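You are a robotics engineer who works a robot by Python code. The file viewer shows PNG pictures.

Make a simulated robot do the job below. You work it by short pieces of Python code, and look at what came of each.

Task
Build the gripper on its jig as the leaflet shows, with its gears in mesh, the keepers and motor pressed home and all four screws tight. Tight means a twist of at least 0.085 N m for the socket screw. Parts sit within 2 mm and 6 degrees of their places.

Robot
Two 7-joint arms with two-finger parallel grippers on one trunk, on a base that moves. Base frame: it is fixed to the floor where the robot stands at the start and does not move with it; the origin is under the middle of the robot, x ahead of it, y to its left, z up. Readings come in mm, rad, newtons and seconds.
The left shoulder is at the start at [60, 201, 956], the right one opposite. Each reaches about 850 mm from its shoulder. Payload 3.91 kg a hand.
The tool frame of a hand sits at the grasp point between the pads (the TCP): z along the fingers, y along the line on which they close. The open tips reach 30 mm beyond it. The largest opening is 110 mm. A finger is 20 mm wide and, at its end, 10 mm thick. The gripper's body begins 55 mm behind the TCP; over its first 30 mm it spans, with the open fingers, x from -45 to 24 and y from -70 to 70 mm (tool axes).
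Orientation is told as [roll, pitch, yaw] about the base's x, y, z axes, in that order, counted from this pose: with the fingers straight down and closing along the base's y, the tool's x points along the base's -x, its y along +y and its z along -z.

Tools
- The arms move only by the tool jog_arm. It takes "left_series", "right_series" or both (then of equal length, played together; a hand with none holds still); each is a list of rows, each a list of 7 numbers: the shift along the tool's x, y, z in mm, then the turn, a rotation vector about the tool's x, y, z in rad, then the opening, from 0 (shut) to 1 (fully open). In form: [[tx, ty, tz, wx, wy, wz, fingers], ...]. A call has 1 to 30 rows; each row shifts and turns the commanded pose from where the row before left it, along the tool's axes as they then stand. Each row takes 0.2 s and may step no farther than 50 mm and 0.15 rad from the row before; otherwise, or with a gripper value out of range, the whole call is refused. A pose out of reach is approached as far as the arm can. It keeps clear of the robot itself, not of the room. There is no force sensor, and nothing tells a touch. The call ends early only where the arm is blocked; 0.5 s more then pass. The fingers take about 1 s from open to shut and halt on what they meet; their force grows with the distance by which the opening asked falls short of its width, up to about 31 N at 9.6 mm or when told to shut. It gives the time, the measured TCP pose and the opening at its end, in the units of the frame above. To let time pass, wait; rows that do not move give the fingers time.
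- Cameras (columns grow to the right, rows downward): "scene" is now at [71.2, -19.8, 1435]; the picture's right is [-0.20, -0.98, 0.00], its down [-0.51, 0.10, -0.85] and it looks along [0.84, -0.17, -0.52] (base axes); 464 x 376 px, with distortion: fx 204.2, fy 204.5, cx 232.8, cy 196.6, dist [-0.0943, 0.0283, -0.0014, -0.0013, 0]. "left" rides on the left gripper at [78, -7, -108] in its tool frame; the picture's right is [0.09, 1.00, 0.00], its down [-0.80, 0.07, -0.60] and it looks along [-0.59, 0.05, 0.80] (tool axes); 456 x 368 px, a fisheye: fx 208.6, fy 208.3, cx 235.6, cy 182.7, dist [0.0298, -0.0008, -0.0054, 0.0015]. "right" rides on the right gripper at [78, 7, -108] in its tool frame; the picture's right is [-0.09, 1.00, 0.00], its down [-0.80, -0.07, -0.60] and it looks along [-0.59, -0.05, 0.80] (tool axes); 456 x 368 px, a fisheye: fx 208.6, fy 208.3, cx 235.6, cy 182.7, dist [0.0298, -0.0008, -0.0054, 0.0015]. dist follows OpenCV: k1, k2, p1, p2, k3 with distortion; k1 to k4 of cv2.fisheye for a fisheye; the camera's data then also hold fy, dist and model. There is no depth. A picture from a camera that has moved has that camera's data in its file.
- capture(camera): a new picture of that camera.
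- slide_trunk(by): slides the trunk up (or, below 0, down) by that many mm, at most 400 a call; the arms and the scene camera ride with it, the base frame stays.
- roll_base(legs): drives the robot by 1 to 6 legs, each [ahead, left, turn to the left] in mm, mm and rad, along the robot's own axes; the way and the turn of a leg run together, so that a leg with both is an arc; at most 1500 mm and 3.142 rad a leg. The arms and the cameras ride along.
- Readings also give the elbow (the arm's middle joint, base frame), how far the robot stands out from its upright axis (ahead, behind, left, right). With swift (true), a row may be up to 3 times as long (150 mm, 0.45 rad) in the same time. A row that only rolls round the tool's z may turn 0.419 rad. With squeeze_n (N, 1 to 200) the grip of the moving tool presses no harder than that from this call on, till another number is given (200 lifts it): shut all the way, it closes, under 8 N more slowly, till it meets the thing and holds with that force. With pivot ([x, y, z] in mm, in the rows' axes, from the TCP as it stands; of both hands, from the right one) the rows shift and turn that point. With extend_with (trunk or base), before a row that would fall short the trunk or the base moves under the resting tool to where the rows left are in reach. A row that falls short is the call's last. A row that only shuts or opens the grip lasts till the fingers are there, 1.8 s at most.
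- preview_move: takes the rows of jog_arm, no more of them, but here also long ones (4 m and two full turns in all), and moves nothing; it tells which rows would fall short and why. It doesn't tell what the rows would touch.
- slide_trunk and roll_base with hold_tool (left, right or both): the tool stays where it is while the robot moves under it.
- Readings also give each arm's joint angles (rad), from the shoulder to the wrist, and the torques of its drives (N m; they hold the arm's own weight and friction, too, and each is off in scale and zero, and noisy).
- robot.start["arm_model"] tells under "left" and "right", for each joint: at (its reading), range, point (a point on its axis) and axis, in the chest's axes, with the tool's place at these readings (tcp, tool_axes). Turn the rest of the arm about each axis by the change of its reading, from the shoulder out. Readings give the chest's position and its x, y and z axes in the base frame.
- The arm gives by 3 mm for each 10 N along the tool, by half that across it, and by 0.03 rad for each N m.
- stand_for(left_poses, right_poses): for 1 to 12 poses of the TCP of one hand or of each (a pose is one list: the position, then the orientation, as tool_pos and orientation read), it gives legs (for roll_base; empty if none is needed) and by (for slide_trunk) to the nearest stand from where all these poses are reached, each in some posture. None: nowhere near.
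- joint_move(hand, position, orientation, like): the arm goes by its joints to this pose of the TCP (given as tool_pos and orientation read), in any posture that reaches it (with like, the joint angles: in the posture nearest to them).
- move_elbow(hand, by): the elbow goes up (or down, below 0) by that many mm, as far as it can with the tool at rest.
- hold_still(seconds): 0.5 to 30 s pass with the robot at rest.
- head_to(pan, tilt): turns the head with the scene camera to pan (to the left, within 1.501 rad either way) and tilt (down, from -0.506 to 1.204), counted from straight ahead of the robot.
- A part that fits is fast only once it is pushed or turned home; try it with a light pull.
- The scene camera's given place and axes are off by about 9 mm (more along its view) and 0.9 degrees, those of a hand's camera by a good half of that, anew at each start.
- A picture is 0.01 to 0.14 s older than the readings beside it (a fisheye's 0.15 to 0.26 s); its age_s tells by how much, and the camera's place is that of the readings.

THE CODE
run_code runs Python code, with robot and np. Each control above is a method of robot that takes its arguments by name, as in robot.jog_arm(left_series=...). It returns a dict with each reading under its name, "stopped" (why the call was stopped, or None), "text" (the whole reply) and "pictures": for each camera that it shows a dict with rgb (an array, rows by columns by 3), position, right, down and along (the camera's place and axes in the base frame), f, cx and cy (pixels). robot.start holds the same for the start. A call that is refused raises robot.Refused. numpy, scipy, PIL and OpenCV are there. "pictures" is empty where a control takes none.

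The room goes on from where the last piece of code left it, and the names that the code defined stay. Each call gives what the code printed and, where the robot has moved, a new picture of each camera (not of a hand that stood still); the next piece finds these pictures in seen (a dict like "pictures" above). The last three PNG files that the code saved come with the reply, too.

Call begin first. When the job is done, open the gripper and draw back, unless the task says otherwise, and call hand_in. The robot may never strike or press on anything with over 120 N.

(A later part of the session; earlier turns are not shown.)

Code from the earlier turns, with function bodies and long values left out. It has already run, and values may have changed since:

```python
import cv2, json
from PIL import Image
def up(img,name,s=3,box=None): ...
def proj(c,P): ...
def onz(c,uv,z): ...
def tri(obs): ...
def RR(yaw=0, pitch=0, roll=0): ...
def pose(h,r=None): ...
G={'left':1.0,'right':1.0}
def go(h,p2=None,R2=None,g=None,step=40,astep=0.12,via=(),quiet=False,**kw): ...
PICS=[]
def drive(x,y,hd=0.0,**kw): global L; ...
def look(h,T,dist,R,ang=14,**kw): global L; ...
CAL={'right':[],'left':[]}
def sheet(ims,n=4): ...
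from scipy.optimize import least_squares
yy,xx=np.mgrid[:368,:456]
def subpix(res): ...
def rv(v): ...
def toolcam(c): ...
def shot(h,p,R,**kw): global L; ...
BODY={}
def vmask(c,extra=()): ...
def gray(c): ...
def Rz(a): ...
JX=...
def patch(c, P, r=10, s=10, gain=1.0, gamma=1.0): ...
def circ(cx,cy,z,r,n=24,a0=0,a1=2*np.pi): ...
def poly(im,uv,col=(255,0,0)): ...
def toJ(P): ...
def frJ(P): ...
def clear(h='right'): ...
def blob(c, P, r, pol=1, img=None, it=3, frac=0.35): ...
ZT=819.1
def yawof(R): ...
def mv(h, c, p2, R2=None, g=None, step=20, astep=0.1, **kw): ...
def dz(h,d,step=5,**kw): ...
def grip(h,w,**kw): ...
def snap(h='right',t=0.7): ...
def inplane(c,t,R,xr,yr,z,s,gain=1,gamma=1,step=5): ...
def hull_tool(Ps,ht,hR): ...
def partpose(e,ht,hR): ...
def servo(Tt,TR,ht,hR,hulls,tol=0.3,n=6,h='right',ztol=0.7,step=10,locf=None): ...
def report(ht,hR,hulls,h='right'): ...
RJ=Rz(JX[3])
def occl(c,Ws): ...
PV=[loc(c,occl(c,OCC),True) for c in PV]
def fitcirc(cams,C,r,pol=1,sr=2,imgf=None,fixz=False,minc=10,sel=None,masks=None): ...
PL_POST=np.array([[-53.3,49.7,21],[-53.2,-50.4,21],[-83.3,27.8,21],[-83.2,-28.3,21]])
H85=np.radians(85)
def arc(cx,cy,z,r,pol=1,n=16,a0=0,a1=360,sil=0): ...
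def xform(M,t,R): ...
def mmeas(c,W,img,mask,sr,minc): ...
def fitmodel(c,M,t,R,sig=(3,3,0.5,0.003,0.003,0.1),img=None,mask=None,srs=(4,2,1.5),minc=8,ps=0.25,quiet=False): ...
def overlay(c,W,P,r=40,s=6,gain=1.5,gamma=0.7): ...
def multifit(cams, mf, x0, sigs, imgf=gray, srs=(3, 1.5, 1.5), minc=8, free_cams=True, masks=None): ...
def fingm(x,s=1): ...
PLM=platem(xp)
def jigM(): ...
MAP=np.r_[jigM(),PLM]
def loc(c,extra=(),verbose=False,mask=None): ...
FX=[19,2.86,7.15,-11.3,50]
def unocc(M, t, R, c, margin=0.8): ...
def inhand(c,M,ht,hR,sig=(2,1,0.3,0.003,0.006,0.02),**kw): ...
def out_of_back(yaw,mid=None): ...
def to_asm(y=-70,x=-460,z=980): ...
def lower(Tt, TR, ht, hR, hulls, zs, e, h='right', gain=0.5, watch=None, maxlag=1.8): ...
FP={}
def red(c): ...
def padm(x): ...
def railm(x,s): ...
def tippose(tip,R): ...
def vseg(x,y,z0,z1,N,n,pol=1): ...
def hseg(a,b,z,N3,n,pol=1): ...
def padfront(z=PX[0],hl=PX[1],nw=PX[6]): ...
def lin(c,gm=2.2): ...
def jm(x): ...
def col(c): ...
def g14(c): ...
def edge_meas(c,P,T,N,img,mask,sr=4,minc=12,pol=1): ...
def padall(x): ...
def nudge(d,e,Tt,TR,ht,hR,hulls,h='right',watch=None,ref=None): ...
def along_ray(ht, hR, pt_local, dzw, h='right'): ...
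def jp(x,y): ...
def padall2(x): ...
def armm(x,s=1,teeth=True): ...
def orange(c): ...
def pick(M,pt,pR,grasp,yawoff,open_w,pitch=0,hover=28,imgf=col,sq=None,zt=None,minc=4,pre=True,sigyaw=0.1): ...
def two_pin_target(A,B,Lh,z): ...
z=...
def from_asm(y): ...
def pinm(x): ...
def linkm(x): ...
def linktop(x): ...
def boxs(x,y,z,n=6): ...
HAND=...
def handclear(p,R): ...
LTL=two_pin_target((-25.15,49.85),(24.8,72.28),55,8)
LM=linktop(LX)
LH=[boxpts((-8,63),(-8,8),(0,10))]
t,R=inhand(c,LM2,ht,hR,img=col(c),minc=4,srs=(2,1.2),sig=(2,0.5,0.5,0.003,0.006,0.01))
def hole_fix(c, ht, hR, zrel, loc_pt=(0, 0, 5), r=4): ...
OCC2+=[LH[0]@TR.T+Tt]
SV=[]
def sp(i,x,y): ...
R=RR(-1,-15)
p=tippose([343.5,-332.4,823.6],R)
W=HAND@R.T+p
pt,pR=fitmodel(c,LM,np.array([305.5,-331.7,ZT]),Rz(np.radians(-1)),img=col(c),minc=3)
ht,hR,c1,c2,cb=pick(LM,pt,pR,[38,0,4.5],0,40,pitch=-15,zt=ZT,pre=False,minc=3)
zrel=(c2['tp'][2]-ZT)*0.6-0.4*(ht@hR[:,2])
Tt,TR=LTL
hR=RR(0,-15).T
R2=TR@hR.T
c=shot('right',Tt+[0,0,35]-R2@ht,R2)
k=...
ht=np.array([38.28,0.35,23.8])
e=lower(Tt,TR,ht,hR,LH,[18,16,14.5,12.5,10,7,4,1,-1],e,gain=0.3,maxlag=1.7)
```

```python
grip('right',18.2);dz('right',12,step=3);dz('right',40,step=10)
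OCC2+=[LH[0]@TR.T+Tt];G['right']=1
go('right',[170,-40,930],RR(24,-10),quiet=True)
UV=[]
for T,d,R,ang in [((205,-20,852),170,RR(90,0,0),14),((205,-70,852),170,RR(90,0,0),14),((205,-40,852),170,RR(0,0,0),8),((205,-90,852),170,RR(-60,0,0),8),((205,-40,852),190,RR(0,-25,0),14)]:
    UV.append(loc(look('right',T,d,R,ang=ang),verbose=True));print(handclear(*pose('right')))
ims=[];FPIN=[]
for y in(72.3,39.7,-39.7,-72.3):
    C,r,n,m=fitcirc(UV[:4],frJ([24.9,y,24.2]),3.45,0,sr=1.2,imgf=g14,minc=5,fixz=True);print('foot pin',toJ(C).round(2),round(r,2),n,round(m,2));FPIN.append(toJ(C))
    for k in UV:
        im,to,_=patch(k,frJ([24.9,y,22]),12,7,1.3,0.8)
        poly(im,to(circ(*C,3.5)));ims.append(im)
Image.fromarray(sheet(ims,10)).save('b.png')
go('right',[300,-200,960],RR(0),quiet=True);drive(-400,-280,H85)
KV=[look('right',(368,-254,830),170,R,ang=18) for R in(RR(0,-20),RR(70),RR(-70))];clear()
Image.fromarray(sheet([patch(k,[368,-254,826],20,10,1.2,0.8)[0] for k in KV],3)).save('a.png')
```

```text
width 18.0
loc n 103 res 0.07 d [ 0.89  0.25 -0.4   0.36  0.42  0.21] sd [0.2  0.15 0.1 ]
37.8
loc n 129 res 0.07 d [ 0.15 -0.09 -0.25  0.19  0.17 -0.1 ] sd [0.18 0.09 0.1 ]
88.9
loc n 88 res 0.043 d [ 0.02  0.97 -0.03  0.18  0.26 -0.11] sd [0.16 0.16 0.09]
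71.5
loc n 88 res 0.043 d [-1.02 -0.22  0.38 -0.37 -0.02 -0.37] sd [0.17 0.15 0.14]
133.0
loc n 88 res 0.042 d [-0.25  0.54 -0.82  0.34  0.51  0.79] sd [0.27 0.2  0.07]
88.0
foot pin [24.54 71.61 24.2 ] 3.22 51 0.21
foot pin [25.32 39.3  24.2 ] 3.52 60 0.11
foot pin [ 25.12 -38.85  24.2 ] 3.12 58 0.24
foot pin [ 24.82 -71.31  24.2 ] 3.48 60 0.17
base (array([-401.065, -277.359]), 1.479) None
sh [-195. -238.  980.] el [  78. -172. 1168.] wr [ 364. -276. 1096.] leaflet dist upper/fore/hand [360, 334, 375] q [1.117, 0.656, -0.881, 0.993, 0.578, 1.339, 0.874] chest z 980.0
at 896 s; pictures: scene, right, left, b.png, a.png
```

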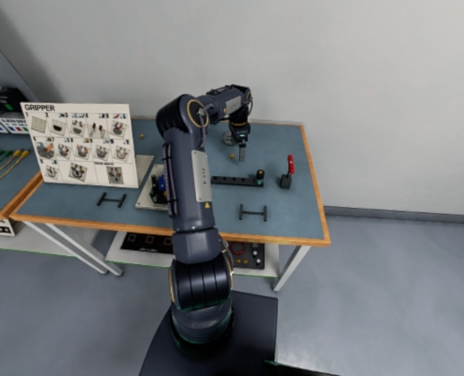

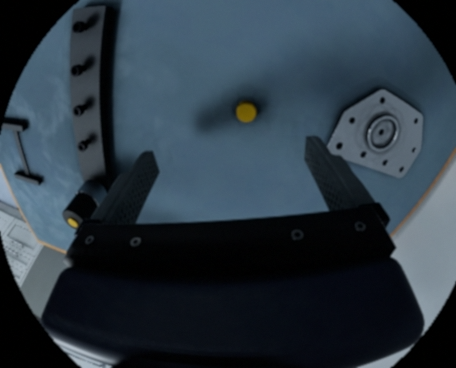

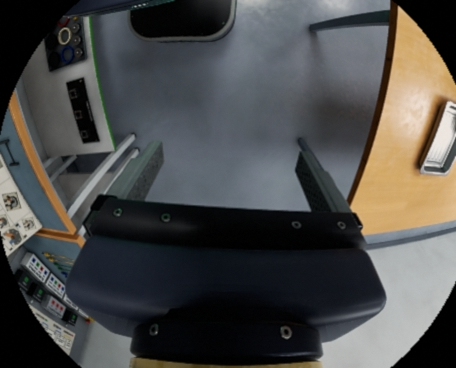

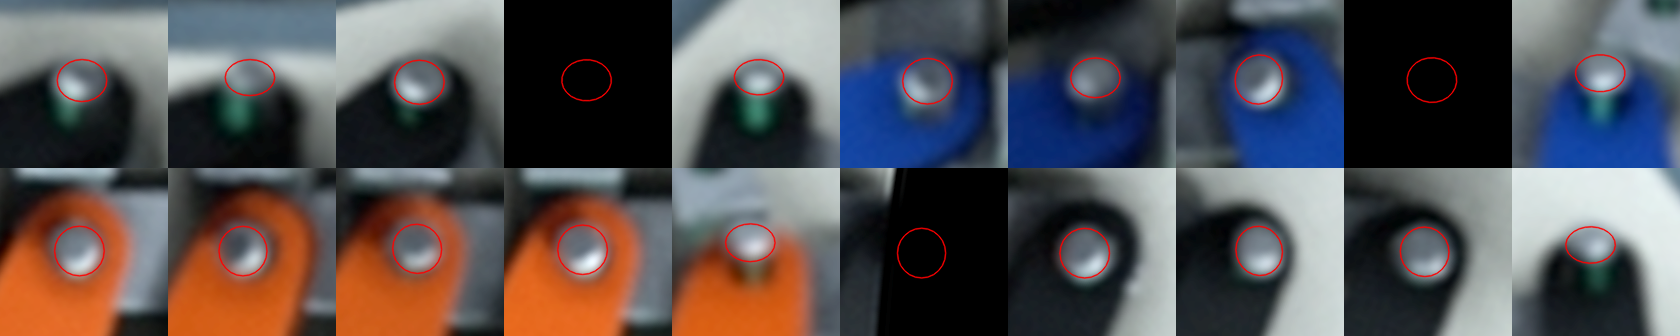

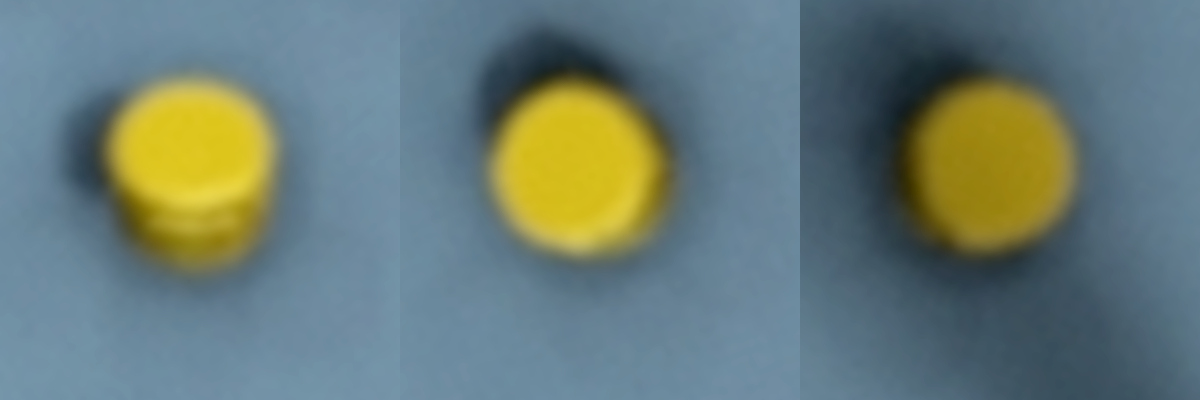

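```python
for s in(1,-1):
    x,_=multifit(UV,lambda x:xform(fingm([x[3],*FX[1:]],s),frJ([x[0],x[1],0]),Rz(JX[3]+x[2])),FP[s],np.array([2,2,.03,2]),free_cams=False,srs=(2,1.5));print(s,x,FP[s])
def yel(c):
    r=col(c);return r[...,0]+r[...,1]-1.6*r[...,2]
def keepm(x):
    z,r,r2=x;return np.r_[arc(0,0,z,r,1,36,sil=1),arc(0,0,0,r2,1,36,sil=2)]
xk,_=multifit(KV,lambda x:xform(keepm(x[2:]),np.array([x[0],x[1],ZT]),np.eye(3)),[369,-253,13,8,7.5],np.array([2,2,3,1,1]),imgf=col,minc=6,srs=(3,1.5,1.2));print(xk)
Image.fromarray(sheet([overlay(k,xform(keepm(xk[2:]),np.array([*xk[:2],ZT]),np.eye(3)),[368,-254,826],16,12,1,1) for k in KV],3)).save('a.png')
```

```text
multi n [57, 61, 52, 19, 64] res 0.1822940830190068
1 [46.995 37.398  0.02  18.593] [46.76  37.648  0.003 18.289]
multi n [57, 56, 61, 64, 62] res 0.17074523681221282
-1 [ 47.207 -37.596  -0.017  18.419] [ 46.735 -37.779   0.003  18.427]
multi n [32, 27, 26] res 0.08850982547110407
[ 370.698 -252.558   12.705    7.595    6.205]
at 896 s; pictures: a.png
```

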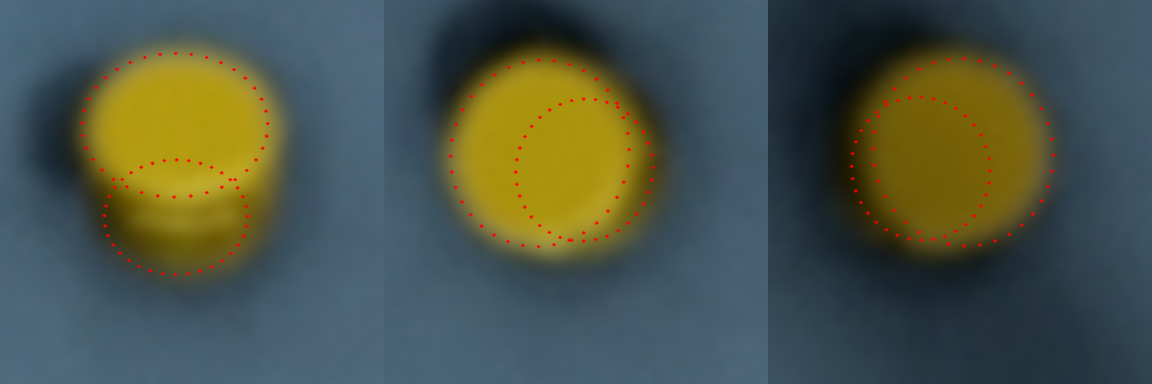

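```python
KPIN={'lo':(24.5,71.55),'li':(25.15,39.2),'ri':(25.15,-38.95),'ro':(24.75,-71.4)}
KM=keepm([12.4,7.65,6.4]);KH=[np.r_[circ(0,0,0,8),circ(0,0,12.5,8)]]
def pick_keeper(xy,yaw,pitch=0,zt=ZT):
    pt=np.array([*xy,zt]);pR=Rz(np.radians(yaw))
    ht,hR,c1,c2,cb=pick(KM,pt,pR,[0,0,4+abs(pitch)*0.1],0,36,pitch=pitch,zt=zt,pre=False,minc=5,sigyaw=1e-5)
    ht[1]=0.25;hR=RR(0,pitch).T
    ht,hR=inhand(cb,KM,ht,hR,img=col(cb),minc=5,srs=(2,1.2),sig=(2,0.5,0.3,1e-4,1e-4,1e-4))
    return ht,hR,cb
def touch_cal(ht,hR,hulls,xy,TR,z0=0,pt_local=(0,0,6)):
    R2=TR@hR.T;T=frJ([*xy,z0])
    go('right',T+[0,0,25]-R2@ht,R2,quiet=True)
    e=servo(T+[0,0,4],TR,ht,hR,hulls,tol=2,n=1,ztol=1)
    e=lower(T,TR,ht,hR,hulls,[1,-1.5],e,gain=0,maxlag=9)
    z=partpose(e,ht,hR)[0][2]-T[2];dz('right',32,step=10)
    return along_ray(ht,hR,pt_local,-z),z
ht,hR,cb=pick_keeper(xk[:2],0)
go('right',[250,-150,960],RR(0),via=[([360,-250,940],None)],quiet=True);drive(-440,-200,H85)
TR=Rz(JX[3])
ht2,z=touch_cal(ht,hR,KH,(65,-75),TR);print(ht,ht2,z)
c=snap();t,R=inhand(c,KM,ht2,hR,img=col(c),minc=5,srs=(2,1.2),sig=(2,0.5,0.05,1e-4,1e-4,1e-4))
Image.fromarray(np.hstack([overlay(toolcam(k),xform(unocc(KM,t,R,k),t,R),t+R@[0,0,6],18,12,1.2,0.9) for k in(cb,c)])).save('a.png')
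```

```text
fit n 26/72 res 0.22 d [  9.48  -1.43 -18.45] [ 0. -0.  0.]
Traceback (most recent call last):
  File "code109", line 17, in <module>
    ht,hR,cb=pick_keeper(xk[:2],0)
             ~~~~~~~~~~~^^^^^^^^^^
  File "code109", line 6, in pick_keeper
    ht,hR,c1,c2,cb=pick(KM,pt,pR,[0,0,4+abs(pitch)*0.1],0,36,pitch=pitch,zt=zt,pre=False,minc=5,sigyaw=1e-5)
                   ~~~~^^^^^^^^^^^^^^^^^^^^^^^^^^^^^^^^^^^^^^^^^^^^^^^^^^^^^^^^^^^^^^^^^^^^^^^^^^^^^^^^^^^^^
  File "code85", line 13, in pick
    assert len(I)>0.4*len(M) and np.linalg.norm(pt-p0)<4,('part not found',len(I),pt-p0)
           ^^^^^^^^^^^^^^^^^^^^^^^^^^^^^^^^^^^^^^^^^^^^^
AssertionError: ('part not found', 26, array([  9.476,  -1.428, -18.453]))
at 899 s; pictures: scene, right
```

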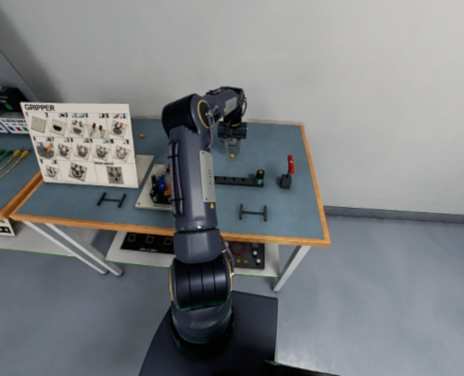

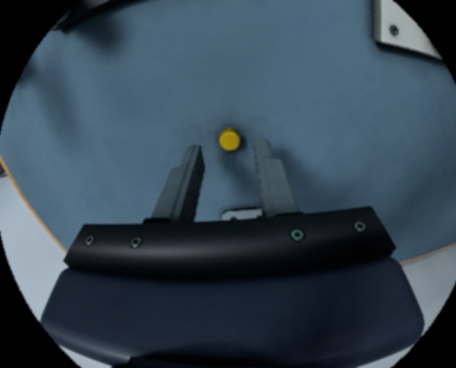

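```python
def rob(r): return np.sign(r)*np.sqrt(2*(np.sqrt(1+r*r)-1))
def fitmodel(c,M,t,R,sig=(3,3,0.5,0.003,0.003,0.1),img=None,mask=None,srs=(4,2,1.5),minc=8,ps=0.25,quiet=False):
    img=gray(c) if img is None else img;mask=vmask(c) if mask is None else mask;sig=np.array(sig,float);x=np.zeros(6)
    for sr in srs:
        I,E,n=mmeas(c,xform(M,t+x[:3],rv(x[3:])@R),img,mask,sr,minc)
        k=min(1,np.sqrt(20/max(len(I),1)))
        s=least_squares(lambda x:np.r_[k*rob(((proj(c,M[I,:3]@(rv(x[3:])@R).T+t+x[:3])-E)*n).sum(1)/ps),x/sig],x,x_scale=sig);x=s.x
    if not quiet: print('fit n %d/%d res %.2f'%(len(I),len(M),np.median(abs(s.fun[:-6]))*ps/k),'d',x[:3].round(2),np.degrees(x[3:]).round(2))
    return t+x[:3],rv(x[3:])@R
c=PICS[-1]
xk,cc=multifit(KV+[c],lambda x:xform(keepm(x[2:]),np.array([x[0],x[1],ZT]),np.eye(3)),xk,np.array([2,2,3,1,1]),imgf=yel,minc=6,srs=(3,1.5,1.2));print(xk)
Image.fromarray(sheet([overlay(k,xform(keepm(xk[2:]),np.array([*xk[:2],ZT]),np.eye(3)),[*xk[:2],826],14,14,1,1) for k in cc],4)).save('a.png')
```

```text
multi n [32, 30, 27, 29] res 0.11319031444333952
[ 370.63  -252.546   12.709    7.551    6.139]
at 899 s; pictures: a.png
```

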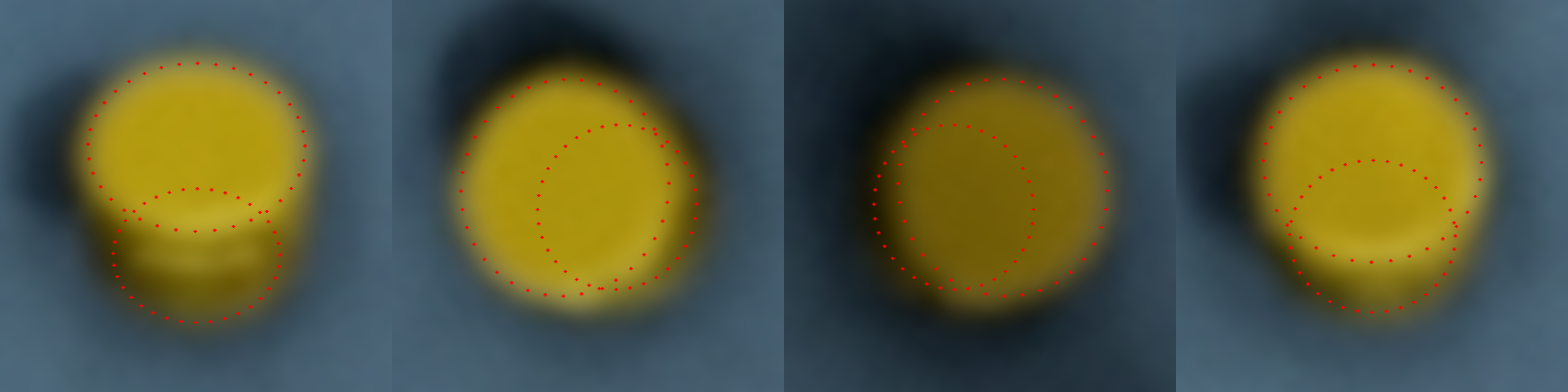

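```python
KM=arc(0,0,12.6,7.55,1,48,sil=1)
def pick_keeper(xy,yaw,pitch=0,zt=ZT):
    pt=np.array([*xy,zt]);pR=Rz(np.radians(yaw))
    ht,hR,c1,c2,cb=pick(KM,pt,pR,[0,0,4+abs(pitch)*0.1],0,36,pitch=pitch,zt=zt,pre=False,minc=5,sigyaw=1e-5,imgf=yel)
    ht[1]=0.25;hR=RR(0,pitch).T
    ht,hR=inhand(cb,KM,ht,hR,img=yel(cb),minc=5,srs=(2,1.2),sig=(2,0.5,0.05,1e-4,1e-4,1e-4))
    return ht,hR,cb
ht,hR,cb=pick_keeper(xk[:2],0)
go('right',[250,-150,960],RR(0),via=[([360,-250,940],None)],quiet=True);drive(-440,-200,H85)
TR=Rz(JX[3])
ht2,z=touch_cal(ht,hR,KH,(65,-75),TR);print(ht,ht2,z)
c=snap();t,R=inhand(c,KM,ht2,hR,img=yel(c),minc=5,srs=(2,1.2),sig=(2,0.5,0.05,1e-4,1e-4,1e-4))
Image.fromarray(np.hstack([overlay(toolcam(k),xform(unocc(KM,t,R,k),t,R),t+R@[0,0,6],18,12,1.2,0.9) for k in(cb,c)])).save('a.png')
```

```text
fit n 26/48 res 0.11 d [-0.83  0.   -0.09] [ 0. -0. -0.]
sh [-195. -238.  980.] el [  84. -182. 1162.] wr [ 370. -253. 1060.] leaflet dist upper/fore/hand [362, 323, 355] q [1.173, 0.67, -0.663, 0.998, 0.447, 1.239, -0.248] chest z 979.7
fit n 26/48 res 0.08 d [ 1.55  0.35 -0.03] [ 0.01 -0.   -0.  ]
before grip [-1.02 -1.05 35.75] [ 370.4 -251.2  854.8]
width 15.0
fit n 17/35 res 0.16 d [-0.47  0.44  0.  ] [ 0. -0.  0.]
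in hand [-1.49  0.69 35.75] [-0. -0. -0.]
base (array([-442.18 , -200.605]), 1.478) None
 err [-0.29 -0.75 21.23] deg [ 0.06  0.05 -0.01] sd [0.19 0.1  0.16]
 err [ 0.45 -0.05 -0.13] deg [0.1  0.09 0.04] sd [0.19 0.09 0.17]
 cmd z 1.0 err [ 1.01 -0.37  0.48] deg [0.07 0.08 0.01]  w 15.0
 cmd z -1.5 err [ 0.86 -0.03 -0.45] deg [0.09 0.04 0.06]  w 15.0
[-1.492  0.686 35.747] [-1.245  0.726 35.302] -0.4452353586772233
fit n 10/34 res 0.21 d [-1.38  0.15 -0.  ] [0. 0. 0.]
in hand [-2.63  0.88 35.3 ] [-0.  0. -0.]
at 917 s; pictures: scene, right, left, a.png
```

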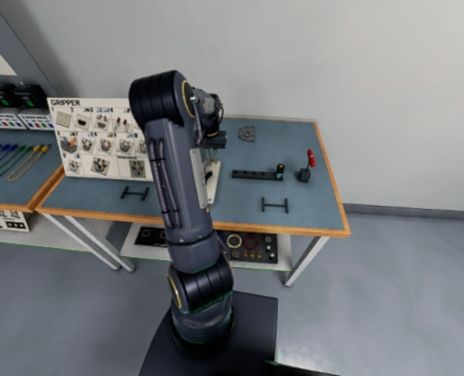

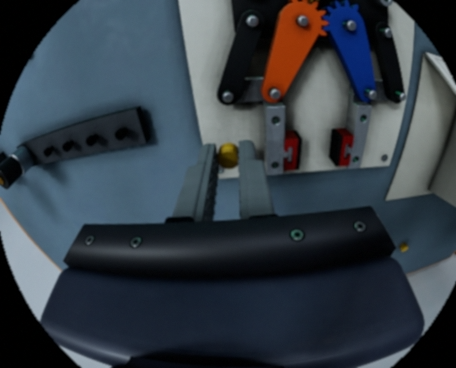

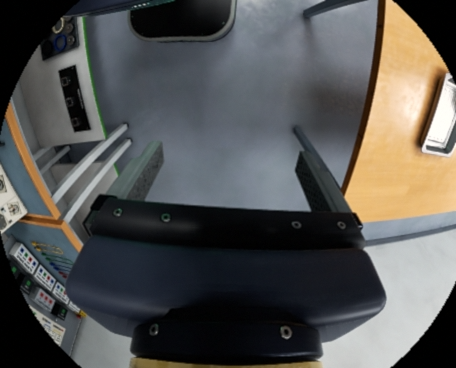

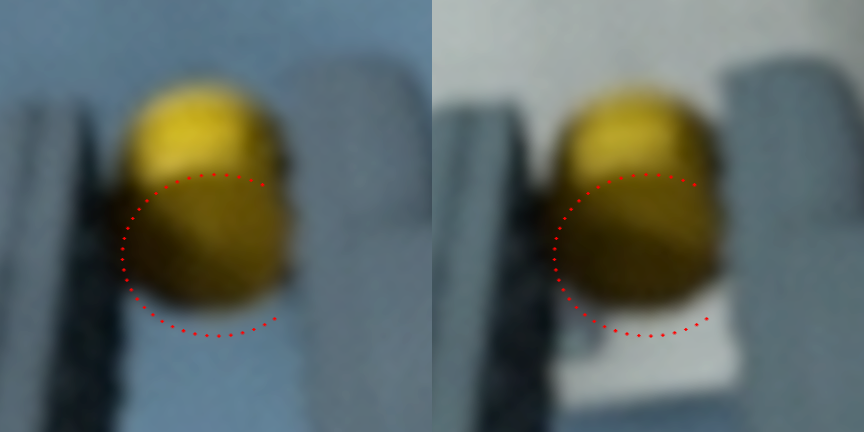

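```python
KM2=np.r_[arc(0,0,12.2,7.65,0,13,-55,55,sil=1),arc(0,0,0,7.0,0,13,125,235,sil=0)]
def keeper_inhand(c,ht,hR):
    return inhand(c,KM2,ht,hR,img=col(c),minc=8,srs=(3,1.5,1.2),sig=(2,0.3,0.03,1e-4,1e-4,1e-4))
for k in(cb,c): t,R=keeper_inhand(k,np.array([0,0.25,35.3]),hR)
Image.fromarray(np.hstack([overlay(toolcam(k),xform(unocc(KM2,t,R,k),t,R),t+R@[0,0,6],18,10,1.0,1.0) for k in(cb,c)])).save('a.png')
ht=t
Tt=frJ([*KPIN['ro'],18]);R2=TR@hR.T
go('right',Tt+[0,0,20]-R2@ht,R2,quiet=True)
e=servo(Tt+[0,0,10],TR,ht,hR,KH,tol=0.35,n=3)
e=lower(Tt,TR,ht,hR,KH,[8,6.5,5,3.5,2],e,gain=0.3,maxlag=1.7,watch=[(216,141,242,170)])
```

```text
fit n 23/24 res 0.09 d [-0.74  0.1  -0.  ] [-0.  0.  0.]
in hand [-0.74  0.35 35.3 ] [-0.  0. -0.]
fit n 24/24 res 0.17 d [-0.7   0.09 -0.  ] [ 0.  0. -0.]
in hand [-0.7   0.34 35.3 ] [-0.  0.  0.]
 err [0.08 0.64 9.17] deg [-0.48  0.15  0.05] sd [0.26 0.12 0.17]
 err [-0.46 -0.94  0.67] deg [-0.02 -0.27  0.01] sd [0.25 0.09 0.15]
 err [ 0.33  0.73 -0.19] deg [-0.01 -0.23  0.04] sd [0.24 0.09 0.14]
 err [-0.02  0.36  0.02] deg [0.4  0.35 0.03] sd [0.26 0.1  0.16]
 cmd z 8.0 err [-0.55 -0.44  8.49] deg [0.36 0.33 0.03] [array([0.19, 0.07, 0.98])] w 15.0
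 cmd z 6.5 err [0.25 0.17 6.63] deg [0.39 0.34 0.03] [array([-0.01,  0.03,  1.  ])] w 15.0
 cmd z 5.0 err [ 0.07 -0.25  4.79] deg [0.4  0.36 0.04] [array([0.12, 0.09, 0.99])] w 15.0
 cmd z 3.5 err [ 0.26 -0.09  3.3 ] deg [0.36 0.32 0.03] [array([-0.06,  0.08,  0.99])] w 15.0
 cmd z 2.0 err [ 0.57 -0.35  2.16] deg [0.35 0.31 0.02] [array([0.09, 0.19, 0.98])] w 15.0
at 929 s; pictures: scene, right, a.png
```

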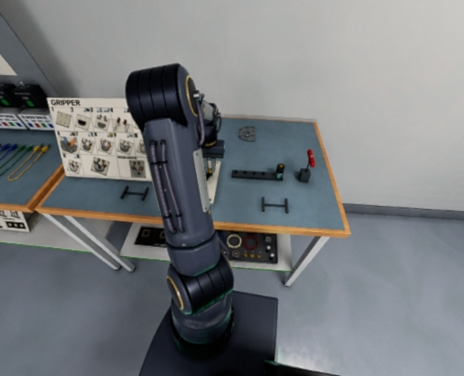

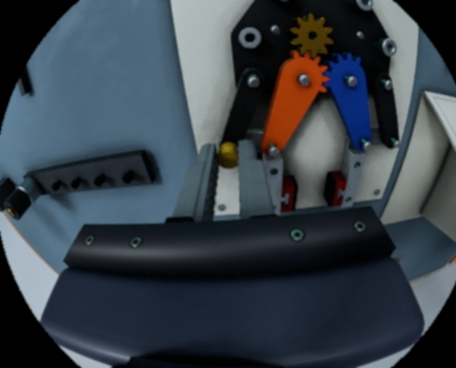

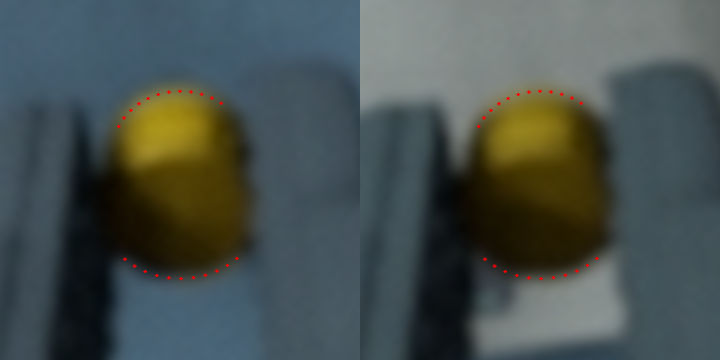

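```python
e=lower(Tt,TR,ht,hR,KH,[0.5,-1,-2.5,-4,-5.5,-7,-8.5],e,gain=0.0,maxlag=20,watch=[(216,141,242,170)])
t,R=keeper_inhand(e,ht,hR)
```

```text
cmd z 0.5 err [ 0.33 -0.27  0.53] deg [0.34 0.31 0.03] [array([0.04, 0.1 , 1.  ])] w 15.0
 cmd z -1.0 err [ 0.55 -0.19  0.49] deg [0.34 0.21 0.03] [array([-0.05,  0.05,  1.  ])] w 15.0
 cmd z -2.5 err [ 0.52 -0.23  0.51] deg [0.37 0.16 0.03] [array([-0.01,  0.08,  1.  ])] w 15.0
 cmd z -4.0 err [ 0.53 -0.26  0.49] deg [0.39 0.13 0.04] [array([-0.03,  0.08,  1.  ])] w 15.0
 cmd z -5.5 err [ 0.17 -0.39  0.31] deg [0.5  0.06 0.04] [array([-0.01,  0.09,  1.  ])] w 15.0
 cmd z -7.0 err [ 0.18 -0.36  0.31] deg [0.38 0.01 0.  ] [array([-0.02,  0.06,  1.  ])] w 15.0
 cmd z -8.5 err [ 0.58 -0.14  0.36] deg [ 0.38 -0.07  0.02] [array([-0.07,  0.13,  0.99])] w 15.0
fit n 22/23 res 0.12 d [-0.17 -0.05 -0.  ] [ 0.  0. -0.]
in hand [-0.87  0.29 35.3 ] [-0.  0.  0.]
at 937 s; pictures: scene
```

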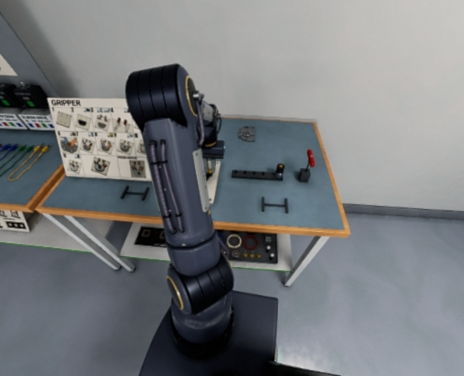

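```python
dz('right',8.3,step=2);e0=report(ht,hR,KH)
dz('right',2.5,step=1);e1=report(ht,hR,KH)
A=[inplane(k,JX[:3],RJ,(-35,100),(-90,-20),18,6,1.6,0.7,10) for k in(e0,e1)]
Image.fromarray(np.hstack(A)).save('a.png')
def shiftJ(ea,eb,xr,yr,z,s=5):
    a,b=[inplane(k,JX[:3],RJ,(xr[0]-m,xr[1]+m),(yr[0]-m,yr[1]+m),z,s,step=0).astype(np.float32).sum(2) for k,m in((ea,0),(eb,3))]
    r=subpix(cv2.matchTemplate(b,a,cv2.TM_CCOEFF_NORMED))
    return None if r is None else np.round([3-r[1]/s,3-r[0]/s,r[2]],2)
print('bar hole',shiftJ(e0,e1,(42,52),(-42,-33),18),'tip',shiftJ(e0,e1,(80,92),(-40,-18),18),'inner pin',shiftJ(e0,e1,(18,31),(-45,-32),22),'left',shiftJ(e0,e1,(40,92),(18,48),18),'cam',toJ(e1['position']))
```

```text
part in jig [ 25.62 -72.02  18.62] rot [0.38 0.29 0.04] w 15.0
part in jig [ 24.85 -71.82  19.83] rot [ 0.24  0.39 -0.29] w 15.0
bar hole [-0.16  0.29  1.  ] tip [0.05 0.16 1.  ] inner pin [-0.01  0.43  0.99] left [-0.73 -0.08  1.  ] cam [-46.576 -59.746 157.711]
at 940 s; pictures: scene, a.png
```

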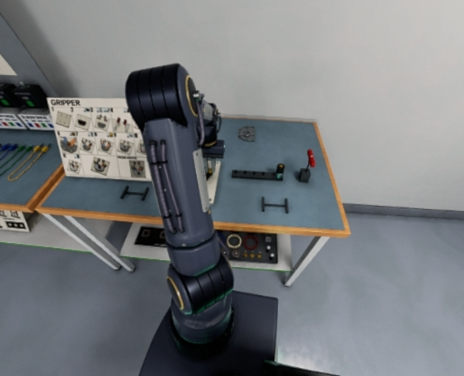

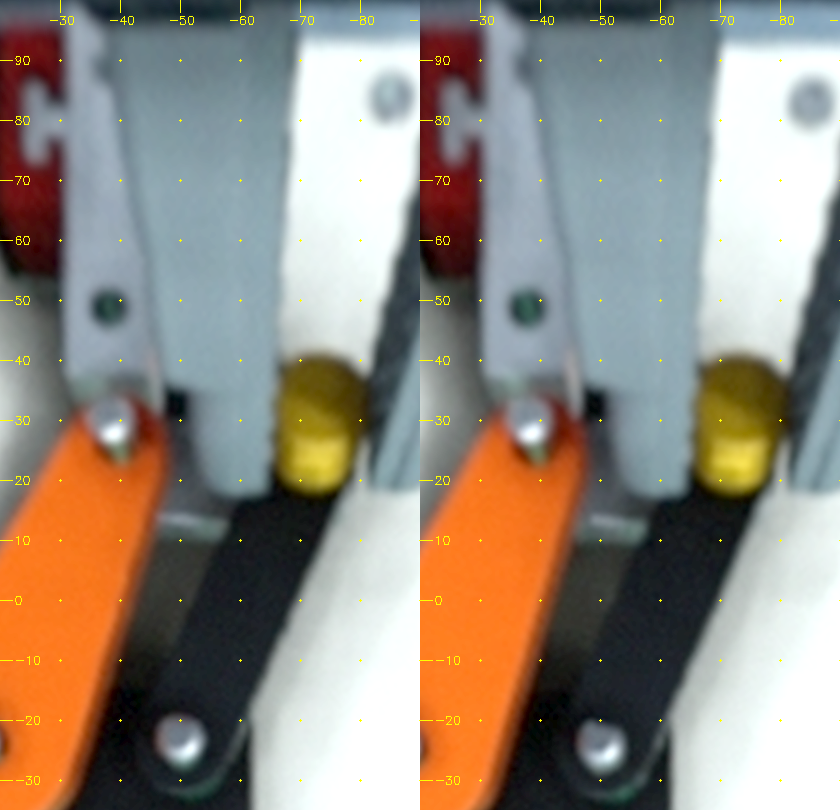

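```python
dz('right',-2.5,step=1)
for nm,k in(('touch',loc(c,hull_tool(KH,ht,hR),True)),('pressed',e),('e0',e0),('e1',e1),('now',loc(snap(),hull_tool(KH,ht,hR),True))):
    out=[]
    for P in[(47.2,-37.6,18.3),(47,37.4,18.3),(87,38.2,18.3)]:
        uv,kk=blob(k,frJ(P),5,-1,img=g14(k));out.append(toJ(onz(k,uv,frJ(P)[2])[0])[:2].round(1).tolist())
    for P in[(100,-90,1),(100,90,1)]:
        uv,kk=blob(k,frJ(P),7,-1,img=g14(k));out.append(toJ(onz(k,uv,frJ(P)[2])[0])[:2].round(1).tolist())
    print(nm,out,k['n'],k['sd'][:3].round(2),'tool z vis/read',toJ(k['tp'])[2].round(1),toJ(k['tool'][0])[2].round(1))
I,E,n=mmeas(k,MAP,gray(k),vmask(k,hull_tool(KH,ht,hR)+occl(k,OCC2)),1.5,20)
im=cv2.resize(k['rgb'][:230,100:440],None,fx=3,fy=3,interpolation=cv2.INTER_CUBIC)
for q in E: cv2.circle(im,(int((q[0]-100)*3+1),int(q[1]*3+1)),2,(255,0,0),-1)
Image.fromarray(im).save('a.png')
```

```text
loc n 76 res 0.053 d [ 0.07  0.34 -1.16  0.09  0.22 -0.29] sd [0.18 0.1  0.15]
loc n 59 res 0.04 d [ 0.   -1.08  0.52  0.07  0.39  0.11] sd [0.5  0.11 0.16]
touch [[47.0, -37.9], [46.6, 37.7], [86.8, 38.5], [99.3, -93.4], [98.4, 88.3]] 76 [0.18 0.1  0.15] tool z vis/read 65.8 66.2
pressed [[48.3, -37.8], [47.3, 38.1], [87.7, 38.7], [96.6, -97.4], [98.6, 88.1]] 60 [0.5  0.1  0.15] tool z vis/read 53.7 54.4
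e0 [[48.6, -38.2], [47.9, 38.0], [88.3, 38.6], [99.4, -88.3], [99.3, 88.1]] 60 [0.5  0.1  0.15] tool z vis/read 53.9 54.8
e1 [[48.4, -37.9], [47.1, 37.9], [87.6, 38.5], [98.6, -88.3], [98.7, 88.0]] 60 [0.5  0.11 0.16] tool z vis/read 55.1 53.4
now [[47.5, -38.0], [46.8, 37.8], [87.2, 38.5], [97.8, -88.3], [98.1, 88.0]] 59 [0.5  0.11 0.16] tool z vis/read 53.6 54.2
at 942 s; pictures: scene, a.png
```

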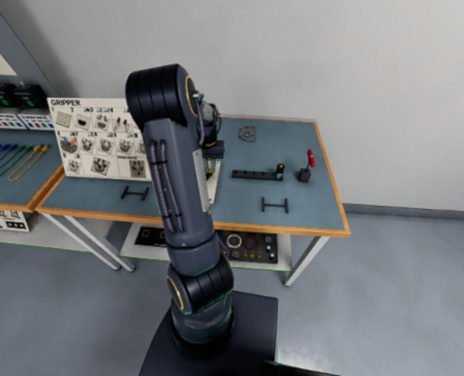

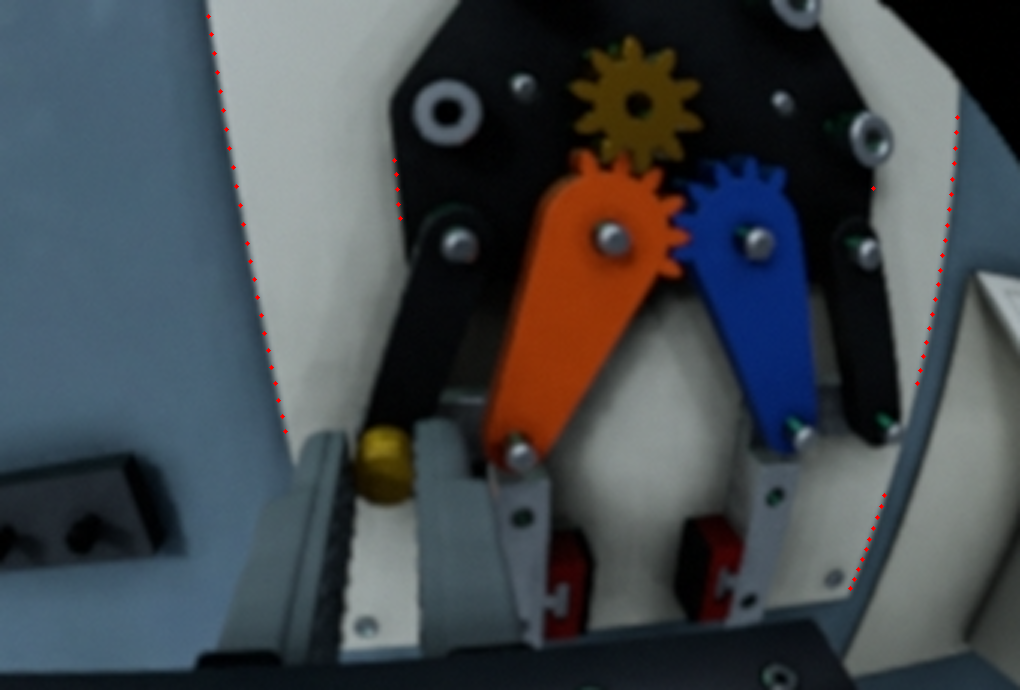

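```python
# tighter body mask from a picture with a bright background
kk=[p for p in PICS if p['name']=='right' and p['w']>105][5]
g=np.max([gray(p) for p in CAL['right']],0)
top_=[]
for u in range(150,315,10):
    colu=g[195:230,u];top_.append((u,195+int(np.argmax(colu<60))))
print(top_)
m=(np.hypot(xx-235.6,yy-182.7)<237).astype(np.uint8);m[:2]=0
cv2.fillPoly(m,[np.array([(0,225),(85,218),(140,221)]+[(u,v-2) for u,v in top_]+[(372,198),(456,205),(456,368),(0,368)])],0);BODY['right']=m
RINGS=[]
for P in PL_POST:
    C,r,n,m_=fitcirc(PV,frJ(P),6.8,sel=lambda c,C,N:(N@(c['position']-C)<8));print(toJ(C).round(2),round(r,2),n,round(m_,2))
    RINGS.append(arc(*C,r,1,20,sil=1))
RINGS=np.concatenate(RINGS)
MAP=np.r_[jigM(),PLM,RINGS]
OCC_POST=OCC2[4:8];OCC2=OCC2[:4]+OCC2[8:]
def fingerrel(k):
    out=[]
    for P in[(47.2,-37.6,18.3),(47,37.4,18.3),(87,38.2,18.3)]:
        uv,_=blob(k,frJ(P),5,-1,img=g14(k));out.append(toJ(onz(k,uv,frJ(P)[2])[0])[:2].round(2).tolist())
    return out
for d in(0,3.5,-3.5):
    if d: dz('right',d,step=1)
    k=report(ht,hR,KH);print(k['sd'][:3].round(2),fingerrel(k))
    if d>0: ku=k
    else: kd=k
Image.fromarray(np.hstack([inplane(k,JX[:3],RJ,(-5,60),(-90,-25),8,8,1.6,0.7,10) for k in(kd,ku)])).save('a.png')
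```

```text
[(150, 224), (160, 224), (170, 224), (180, 223), (190, 223), (200, 223), (210, 222), (220, 221), (230, 221), (240, 220), (250, 220), (260, 219), (270, 218), (280, 217), (290, 216), (300, 215), (310, 214)]
[-53.32  49.63  20.98] 6.83 65 0.21
[-53.09 -50.12  21.19] 6.58 66 0.17
[-83.15  27.81  21.16] 6.65 61 0.18
[-83.02 -28.29  21.54] 6.37 75 0.2
part in jig [ 24.85 -71.51  18.49] rot [ 0.13  0.4  -0.26] w 15.0
[0.09 0.1  0.12] [[47.68, -37.79], [46.84, 38.0], [87.19, 38.67]]
part in jig [ 24.56 -71.21  21.23] rot [ 0.03  0.47 -0.27] w 15.0
[0.08 0.1  0.12] [[49.02, -37.21], [46.81, 38.18], [87.03, 38.6]]
part in jig [ 24.47 -71.62  18.5 ] rot [ 0.15  0.4  -0.21] w 15.0
[0.08 0.1  0.11] [[47.31, -37.84], [46.72, 38.08], [87.13, 38.83]]
at 946 s; pictures: scene, a.png
```

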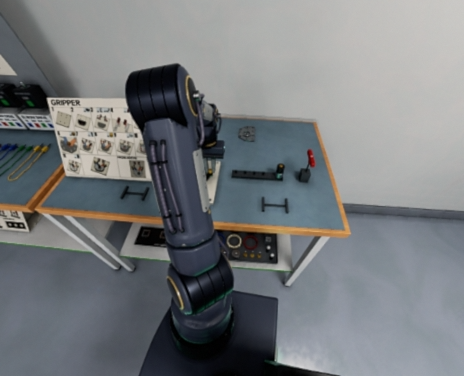

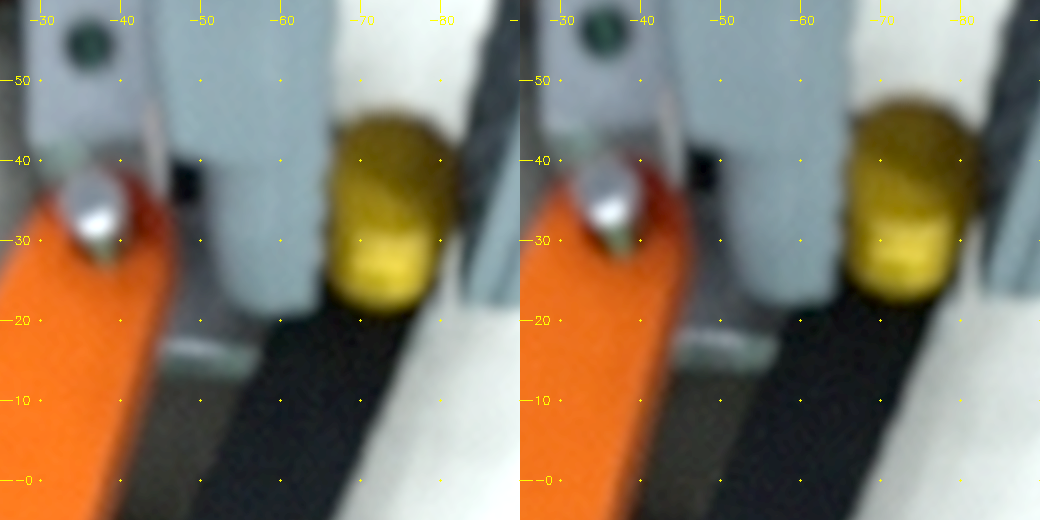

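```python
dz('right',-4,step=1.5);k=report(ht,hR,KH);print(fingerrel(k));dz('right',3,step=1.5)
grip('right',24);dz('right',40,step=8)
OCC2+=[KH[0]+Tt]
k=loc(snap(),verbose=True);print(fingerrel(k))
from_asm(130)
go('right',[470,200,1170],RR(0),quiet=True);go('right',[500,205,1000],RR(0),g=60/110,quiet=True);clear()
c=shot('right',[510,206,925],RR(0));clear()
def find_keeper(c,guess,r=25,z=831.5):
    uv,k=blob(c,[*guess,z],r,1,img=yel(c),frac=0.5);return onz(c,uv,z-1.5)[0][:2],k
print(find_keeper(c,(488,205)))
```

```text
part in jig [ 24.79 -71.61  18.51] rot [ 0.2   0.26 -0.25] w 15.0
[[47.61, -37.85], [46.97, 38.06], [87.05, 38.63]]
width 23.7
loc n 119 res 0.067 d [ 0.25 -0.66 -0.42 -0.09  0.17  0.46] sd [0.11 0.1  0.12]
[[47.46, -38.29], [46.82, 37.92], [87.1, 38.47]]
chest z 1137.3 None
base (array([-321.752,  128.218]), 1.481) None
base (array([-265.223,  132.623]), 1.484) None
jm [ 378.9  174.  1220. ] [0.2 0.1 0.1] [1.356, 0.024, -0.093, 1.283, -0.037, 1.487, 0.024] None
sh [ -54.  173. 1138.] el [  69.  163. 1452.] wr [ 380.  172. 1426.] leaflet dist upper/fore/hand [340, 345, 153] q [1.356, 0.024, -0.093, 1.283, -0.037, 1.487, 0.024] chest z 1137.7
sh [ -54.  173. 1138.] el [ 218.  184. 1340.] wr [ 499.  203. 1206.] leaflet dist upper/fore/hand [258, 190, 190] q [1.375, 0.585, -0.063, 1.082, -0.017, 1.124, 0.061] chest z 1138.0
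sh [ -54.  173. 1137.] el [ 245.  185. 1294.] wr [ 510.  206. 1130.] leaflet dist upper/fore/hand [214, 143, 200] q [1.395, 0.74, -0.035, 1.04, -0.037, 1.016, 0.075] chest z 1137.2
(array([487.215, 204.133]), np.float32(230.75066))
at 965 s; pictures: scene, right, left
```

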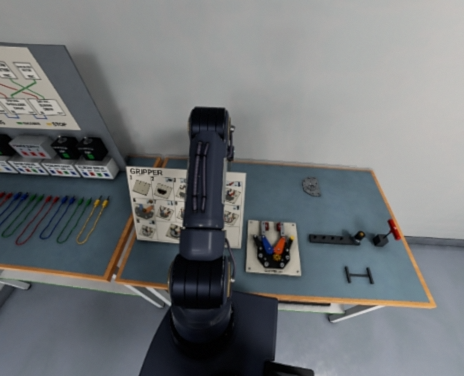

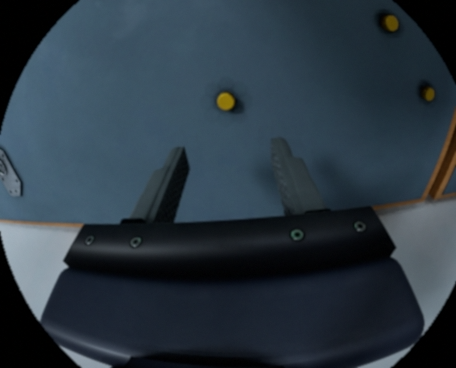

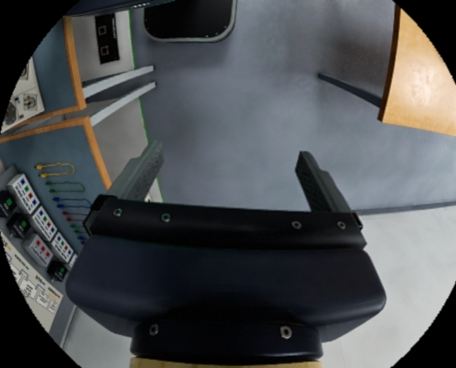

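```python
def pick_keeper(xy,yaw,pitch=0,zt=819.4):
    pt=np.array([*xy,zt]);pR=Rz(np.radians(yaw))
    ht,hR,c1,c2,cb=pick(KM2[:13],pt,pR,[0,0,4+abs(pitch)*0.12],0,36,pitch=pitch,zt=zt,pre=False,minc=8,sigyaw=1e-5,imgf=col) if False else pickK(pt,pR,pitch,zt)
    ht[1]=0.3;hR=RR(0,pitch).T
    ht,hR=keeper_inhand(cb,ht,hR)
    return ht,hR,cb
def pickK(pt,pR,pitch,zt):
    gR=RR(yawof(pR),pitch);up_=4+abs(pitch)*0.12
    go('right',tippose(pt+[0,0,up_+28],gR),gR,g=36/110,quiet=True);c1=snap()
    xy,k=find_keeper(c1,pt[:2],16,z=826);xy=onz(c1,blob(c1,[*pt[:2],826],14,1,img=yel(c1),frac=0.4)[0],zt+8.5)[0][:2]
    assert k>50 and np.linalg.norm(xy-pt[:2])<5,('keeper moved',xy,k)
    pt,_=fitmodel(c1,KM2,np.r_[xy,zt],pR,img=col(c1),minc=8,srs=(3,1.5,1.2),sig=(3,3,.03,1e-4,1e-4,1e-4))
    mv('right',c1,tippose(pt+[0,0,up_],gR),gR,step=8);c2=snap();clear();print('hand clear',handclear(*pose('right')))
    pt,_=fitmodel(c2,KM2,pt,pR,img=col(c2),minc=8,srs=(3,1.5,1.2),sig=(3,3,.03,1e-4,1e-4,1e-4))
    ht=c2['tR'].T@(pt-c2['tp']);print('before grip',ht.round(2))
    grip('right',0);dz('right',30);return ht,None,c1,c2,snap()
def seat_keeper(name,ht,hR,yaw=90):
    TR=Rz(JX[3]+np.radians(yaw));R2=TR@hR.T
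    ht,z=touch_cal(ht,hR,KH,(62,-72),TR);print('touch',z)
    ht,hR=keeper_inhand(snap(),ht,hR)
    Tt=frJ([*KPIN[name],18]);print('clear at pin',handclear(Tt-R2@ht,R2))
    p=pose('right')[0];q=Tt+[0,0,22]-R2@ht
    go('right',q,R2,via=[([p[0],p[1],q[2]],None)],quiet=True)
    e=servo(Tt+[0,0,10],TR,ht,hR,KH,tol=0.35,n=3)
    e=lower(Tt,TR,ht,hR,KH,[8,6.5,5,3.5,2,0.5],e,gain=0.3,maxlag=2.2)
    return ht,hR,Tt,TR,e
ht,hR,cb=pick_keeper((487.2,204.1),0,-10)
out_of_back(60);to_asm(y=-200,x=-440)
ht,hR,Tt,TR,e=seat_keeper('lo',ht,hR)
```

```text
fit n 24/26 res 0.16 d [-0.44  0.93  0.  ] [ 0.  0. -0.]
sh [ -54.  173. 1137.] el [ 245.  188. 1294.] wr [ 447.  204. 1057.] leaflet dist upper/fore/hand [214, 86, 141] q [1.381, 0.742, -0.059, 1.347, -0.044, 0.534, 0.101] chest z 1137.2
hand clear 82.2
fit n 26/26 res 0.09 d [-0.32 -0.43  0.  ] [-0.  0.  0.]
before grip [ 0.56 -0.84 35.02]
width 14.9
fit n 24/24 res 0.12 d [-0.16  0.02  0.  ] [ 0.  0. -0.]
in hand [ 0.4   0.32 35.02] [-0. 10.  0.]
right at [ 339.1  172.4 1198.2] ypr [60.3  0.   0.2] err [-0.9 -0.2 -1.8] [0.1 0.2 0.3] w 14.9
sh [ -54.  172. 1137.] el [  35.  157. 1463.] wr [ 341.  170. 1405.] leaflet dist upper/fore/hand [340, 320, 118] q [1.332, -0.084, -0.103, 1.494, -0.054, 1.388, -1.007] chest z 1136.7
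base (array([-436.698, -204.415]), 1.473) None
chest z 982.4 None
[ 163.806 -167.255 1043.8  ]
 err [ 0.84  0.58 20.01] deg [-0.32  0.25 -0.  ] sd [0.18 0.12 0.17]
 err [-0.51 -0.37  0.69] deg [ 0.17 -0.18  0.02] sd [0.17 0.1  0.17]
 cmd z 1.0 err [-0.33 -0.15  0.53] deg [ 0.11 -0.21  0.03]  w 14.9
 cmd z -1.5 err [-0.53 -0.55 -0.83] deg [ 0.04 -0.25  0.05]  w 14.9
touch -0.8282748980276438
fit n 22/22 res 0.12 d [-0.05 -0.09  0.  ] [ 0.  0. -0.]
in hand [ 0.86  0.32 34.09] [-0. 10.  0.]
clear at pin 23.8
 err [ 1.67  1.71 11.09] deg [0.13 0.25 0.02] sd [0.16 0.14 0.08]
 err [-0.13 -0.43 -0.32] deg [ 0.08 -0.08 -0.39] sd [0.15 0.11 0.08]
 err [-0.44  0.09 -0.27] deg [ 0.04 -0.05  0.08] sd [0.15 0.12 0.08]
 err [ 0.3  -0.17  0.76] deg [ 0.04 -0.09  0.07] sd [0.15 0.13 0.08]
 cmd z 8.0 err [ 0.1  -0.55  8.32] deg [ 0.06 -0.03  0.08]  w 14.9
 cmd z 6.5 err [-0.15  0.01  6.47] deg [ 0.   -0.03  0.09]  w 14.9
 cmd z 5.0 err [-0.12 -0.37  4.37] deg [ 0.04 -0.02  0.09]  w 14.9
 cmd z 3.5 err [-0.18 -0.57  3.37] deg [ 0.04 -0.03  0.1 ]  w 14.9
 cmd z 2.0 err [0.54 0.11 2.33] deg [0.01 0.03 0.11]  w 14.9
 cmd z 0.5 err [ 0.31 -0.14  0.4 ] deg [0.01 0.01 0.11]  w 14.9
at 1005 s; pictures: scene, right, left
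```

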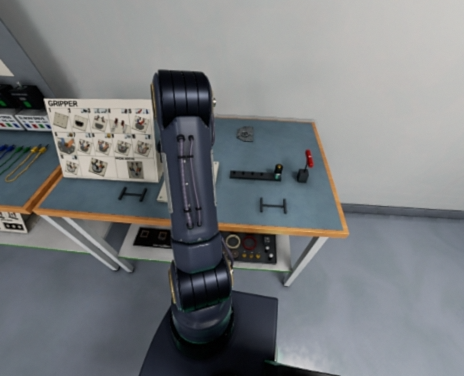

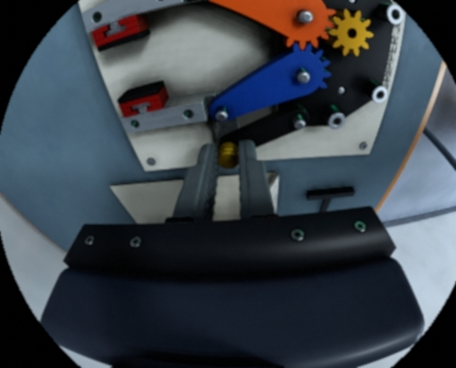

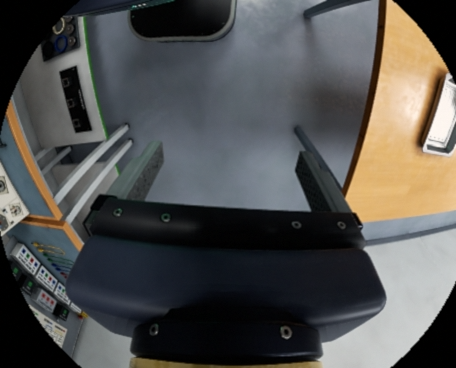

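```python
def holepos(k,s):
    P=(47.1,37.8*s,18.3);uv,_=blob(k,frJ(P),5,-1,img=g14(k));return toJ(onz(k,uv,frJ(P)[2])[0])[:2].round(2)
def press_keeper(ht,hR,Tt,TR,e,s):
    e=lower(Tt,TR,ht,hR,KH,[-3,-8],e,gain=0,maxlag=30)
    z=partpose(e,ht,hR)[0][2]-Tt[2]
    dz('right',8+z-0.5,step=2);k0=report(ht,hR,KH)
    dz('right',3,step=1);k1=report(ht,hR,KH)
    print('hole before/pulled',holepos(k0,s),holepos(k1,s),'cam',toJ(k1['position']).round(0))
    dz('right',-7,step=1.5);k2=report(ht,hR,KH);print(holepos(k2,s));dz('right',3.5,step=1.5)
    return k0,k1,k2
def letgo_keeper(Tt):
    grip('right',22);dz('right',40,step=8);OCC2.append(KH[0]+Tt)
k0,k1,k2=press_keeper(ht,hR,Tt,TR,e,1)
Image.fromarray(np.hstack([inplane(k,JX[:3],RJ,(-5,60),(25,90),8,7,1.6,0.7,10) for k in(k0,k1)])).save('a.png')
```

```text
cmd z -3.0 err [ 0.34 -0.3   0.76] deg [ 0.16 -0.26  0.09]  w 14.9
 cmd z -8.0 err [ 0.42 -0.21  0.73] deg [-0.2  -0.19  0.02]  w 14.9
part in jig [24.96 71.45 18.83] rot [-0.32  0.41 90.03] w 14.9
part in jig [25.4  71.93 20.43] rot [-0.27  0.51 90.01] w 14.9
hole before/pulled [46.8  38.25] [47.36 39.11] cam [ 13. -20. 143.]
part in jig [25.09 71.79 18.77] rot [-0.35  0.23 90.03] w 14.9
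[46.78 38.41]
at 1015 s; pictures: scene, a.png
```

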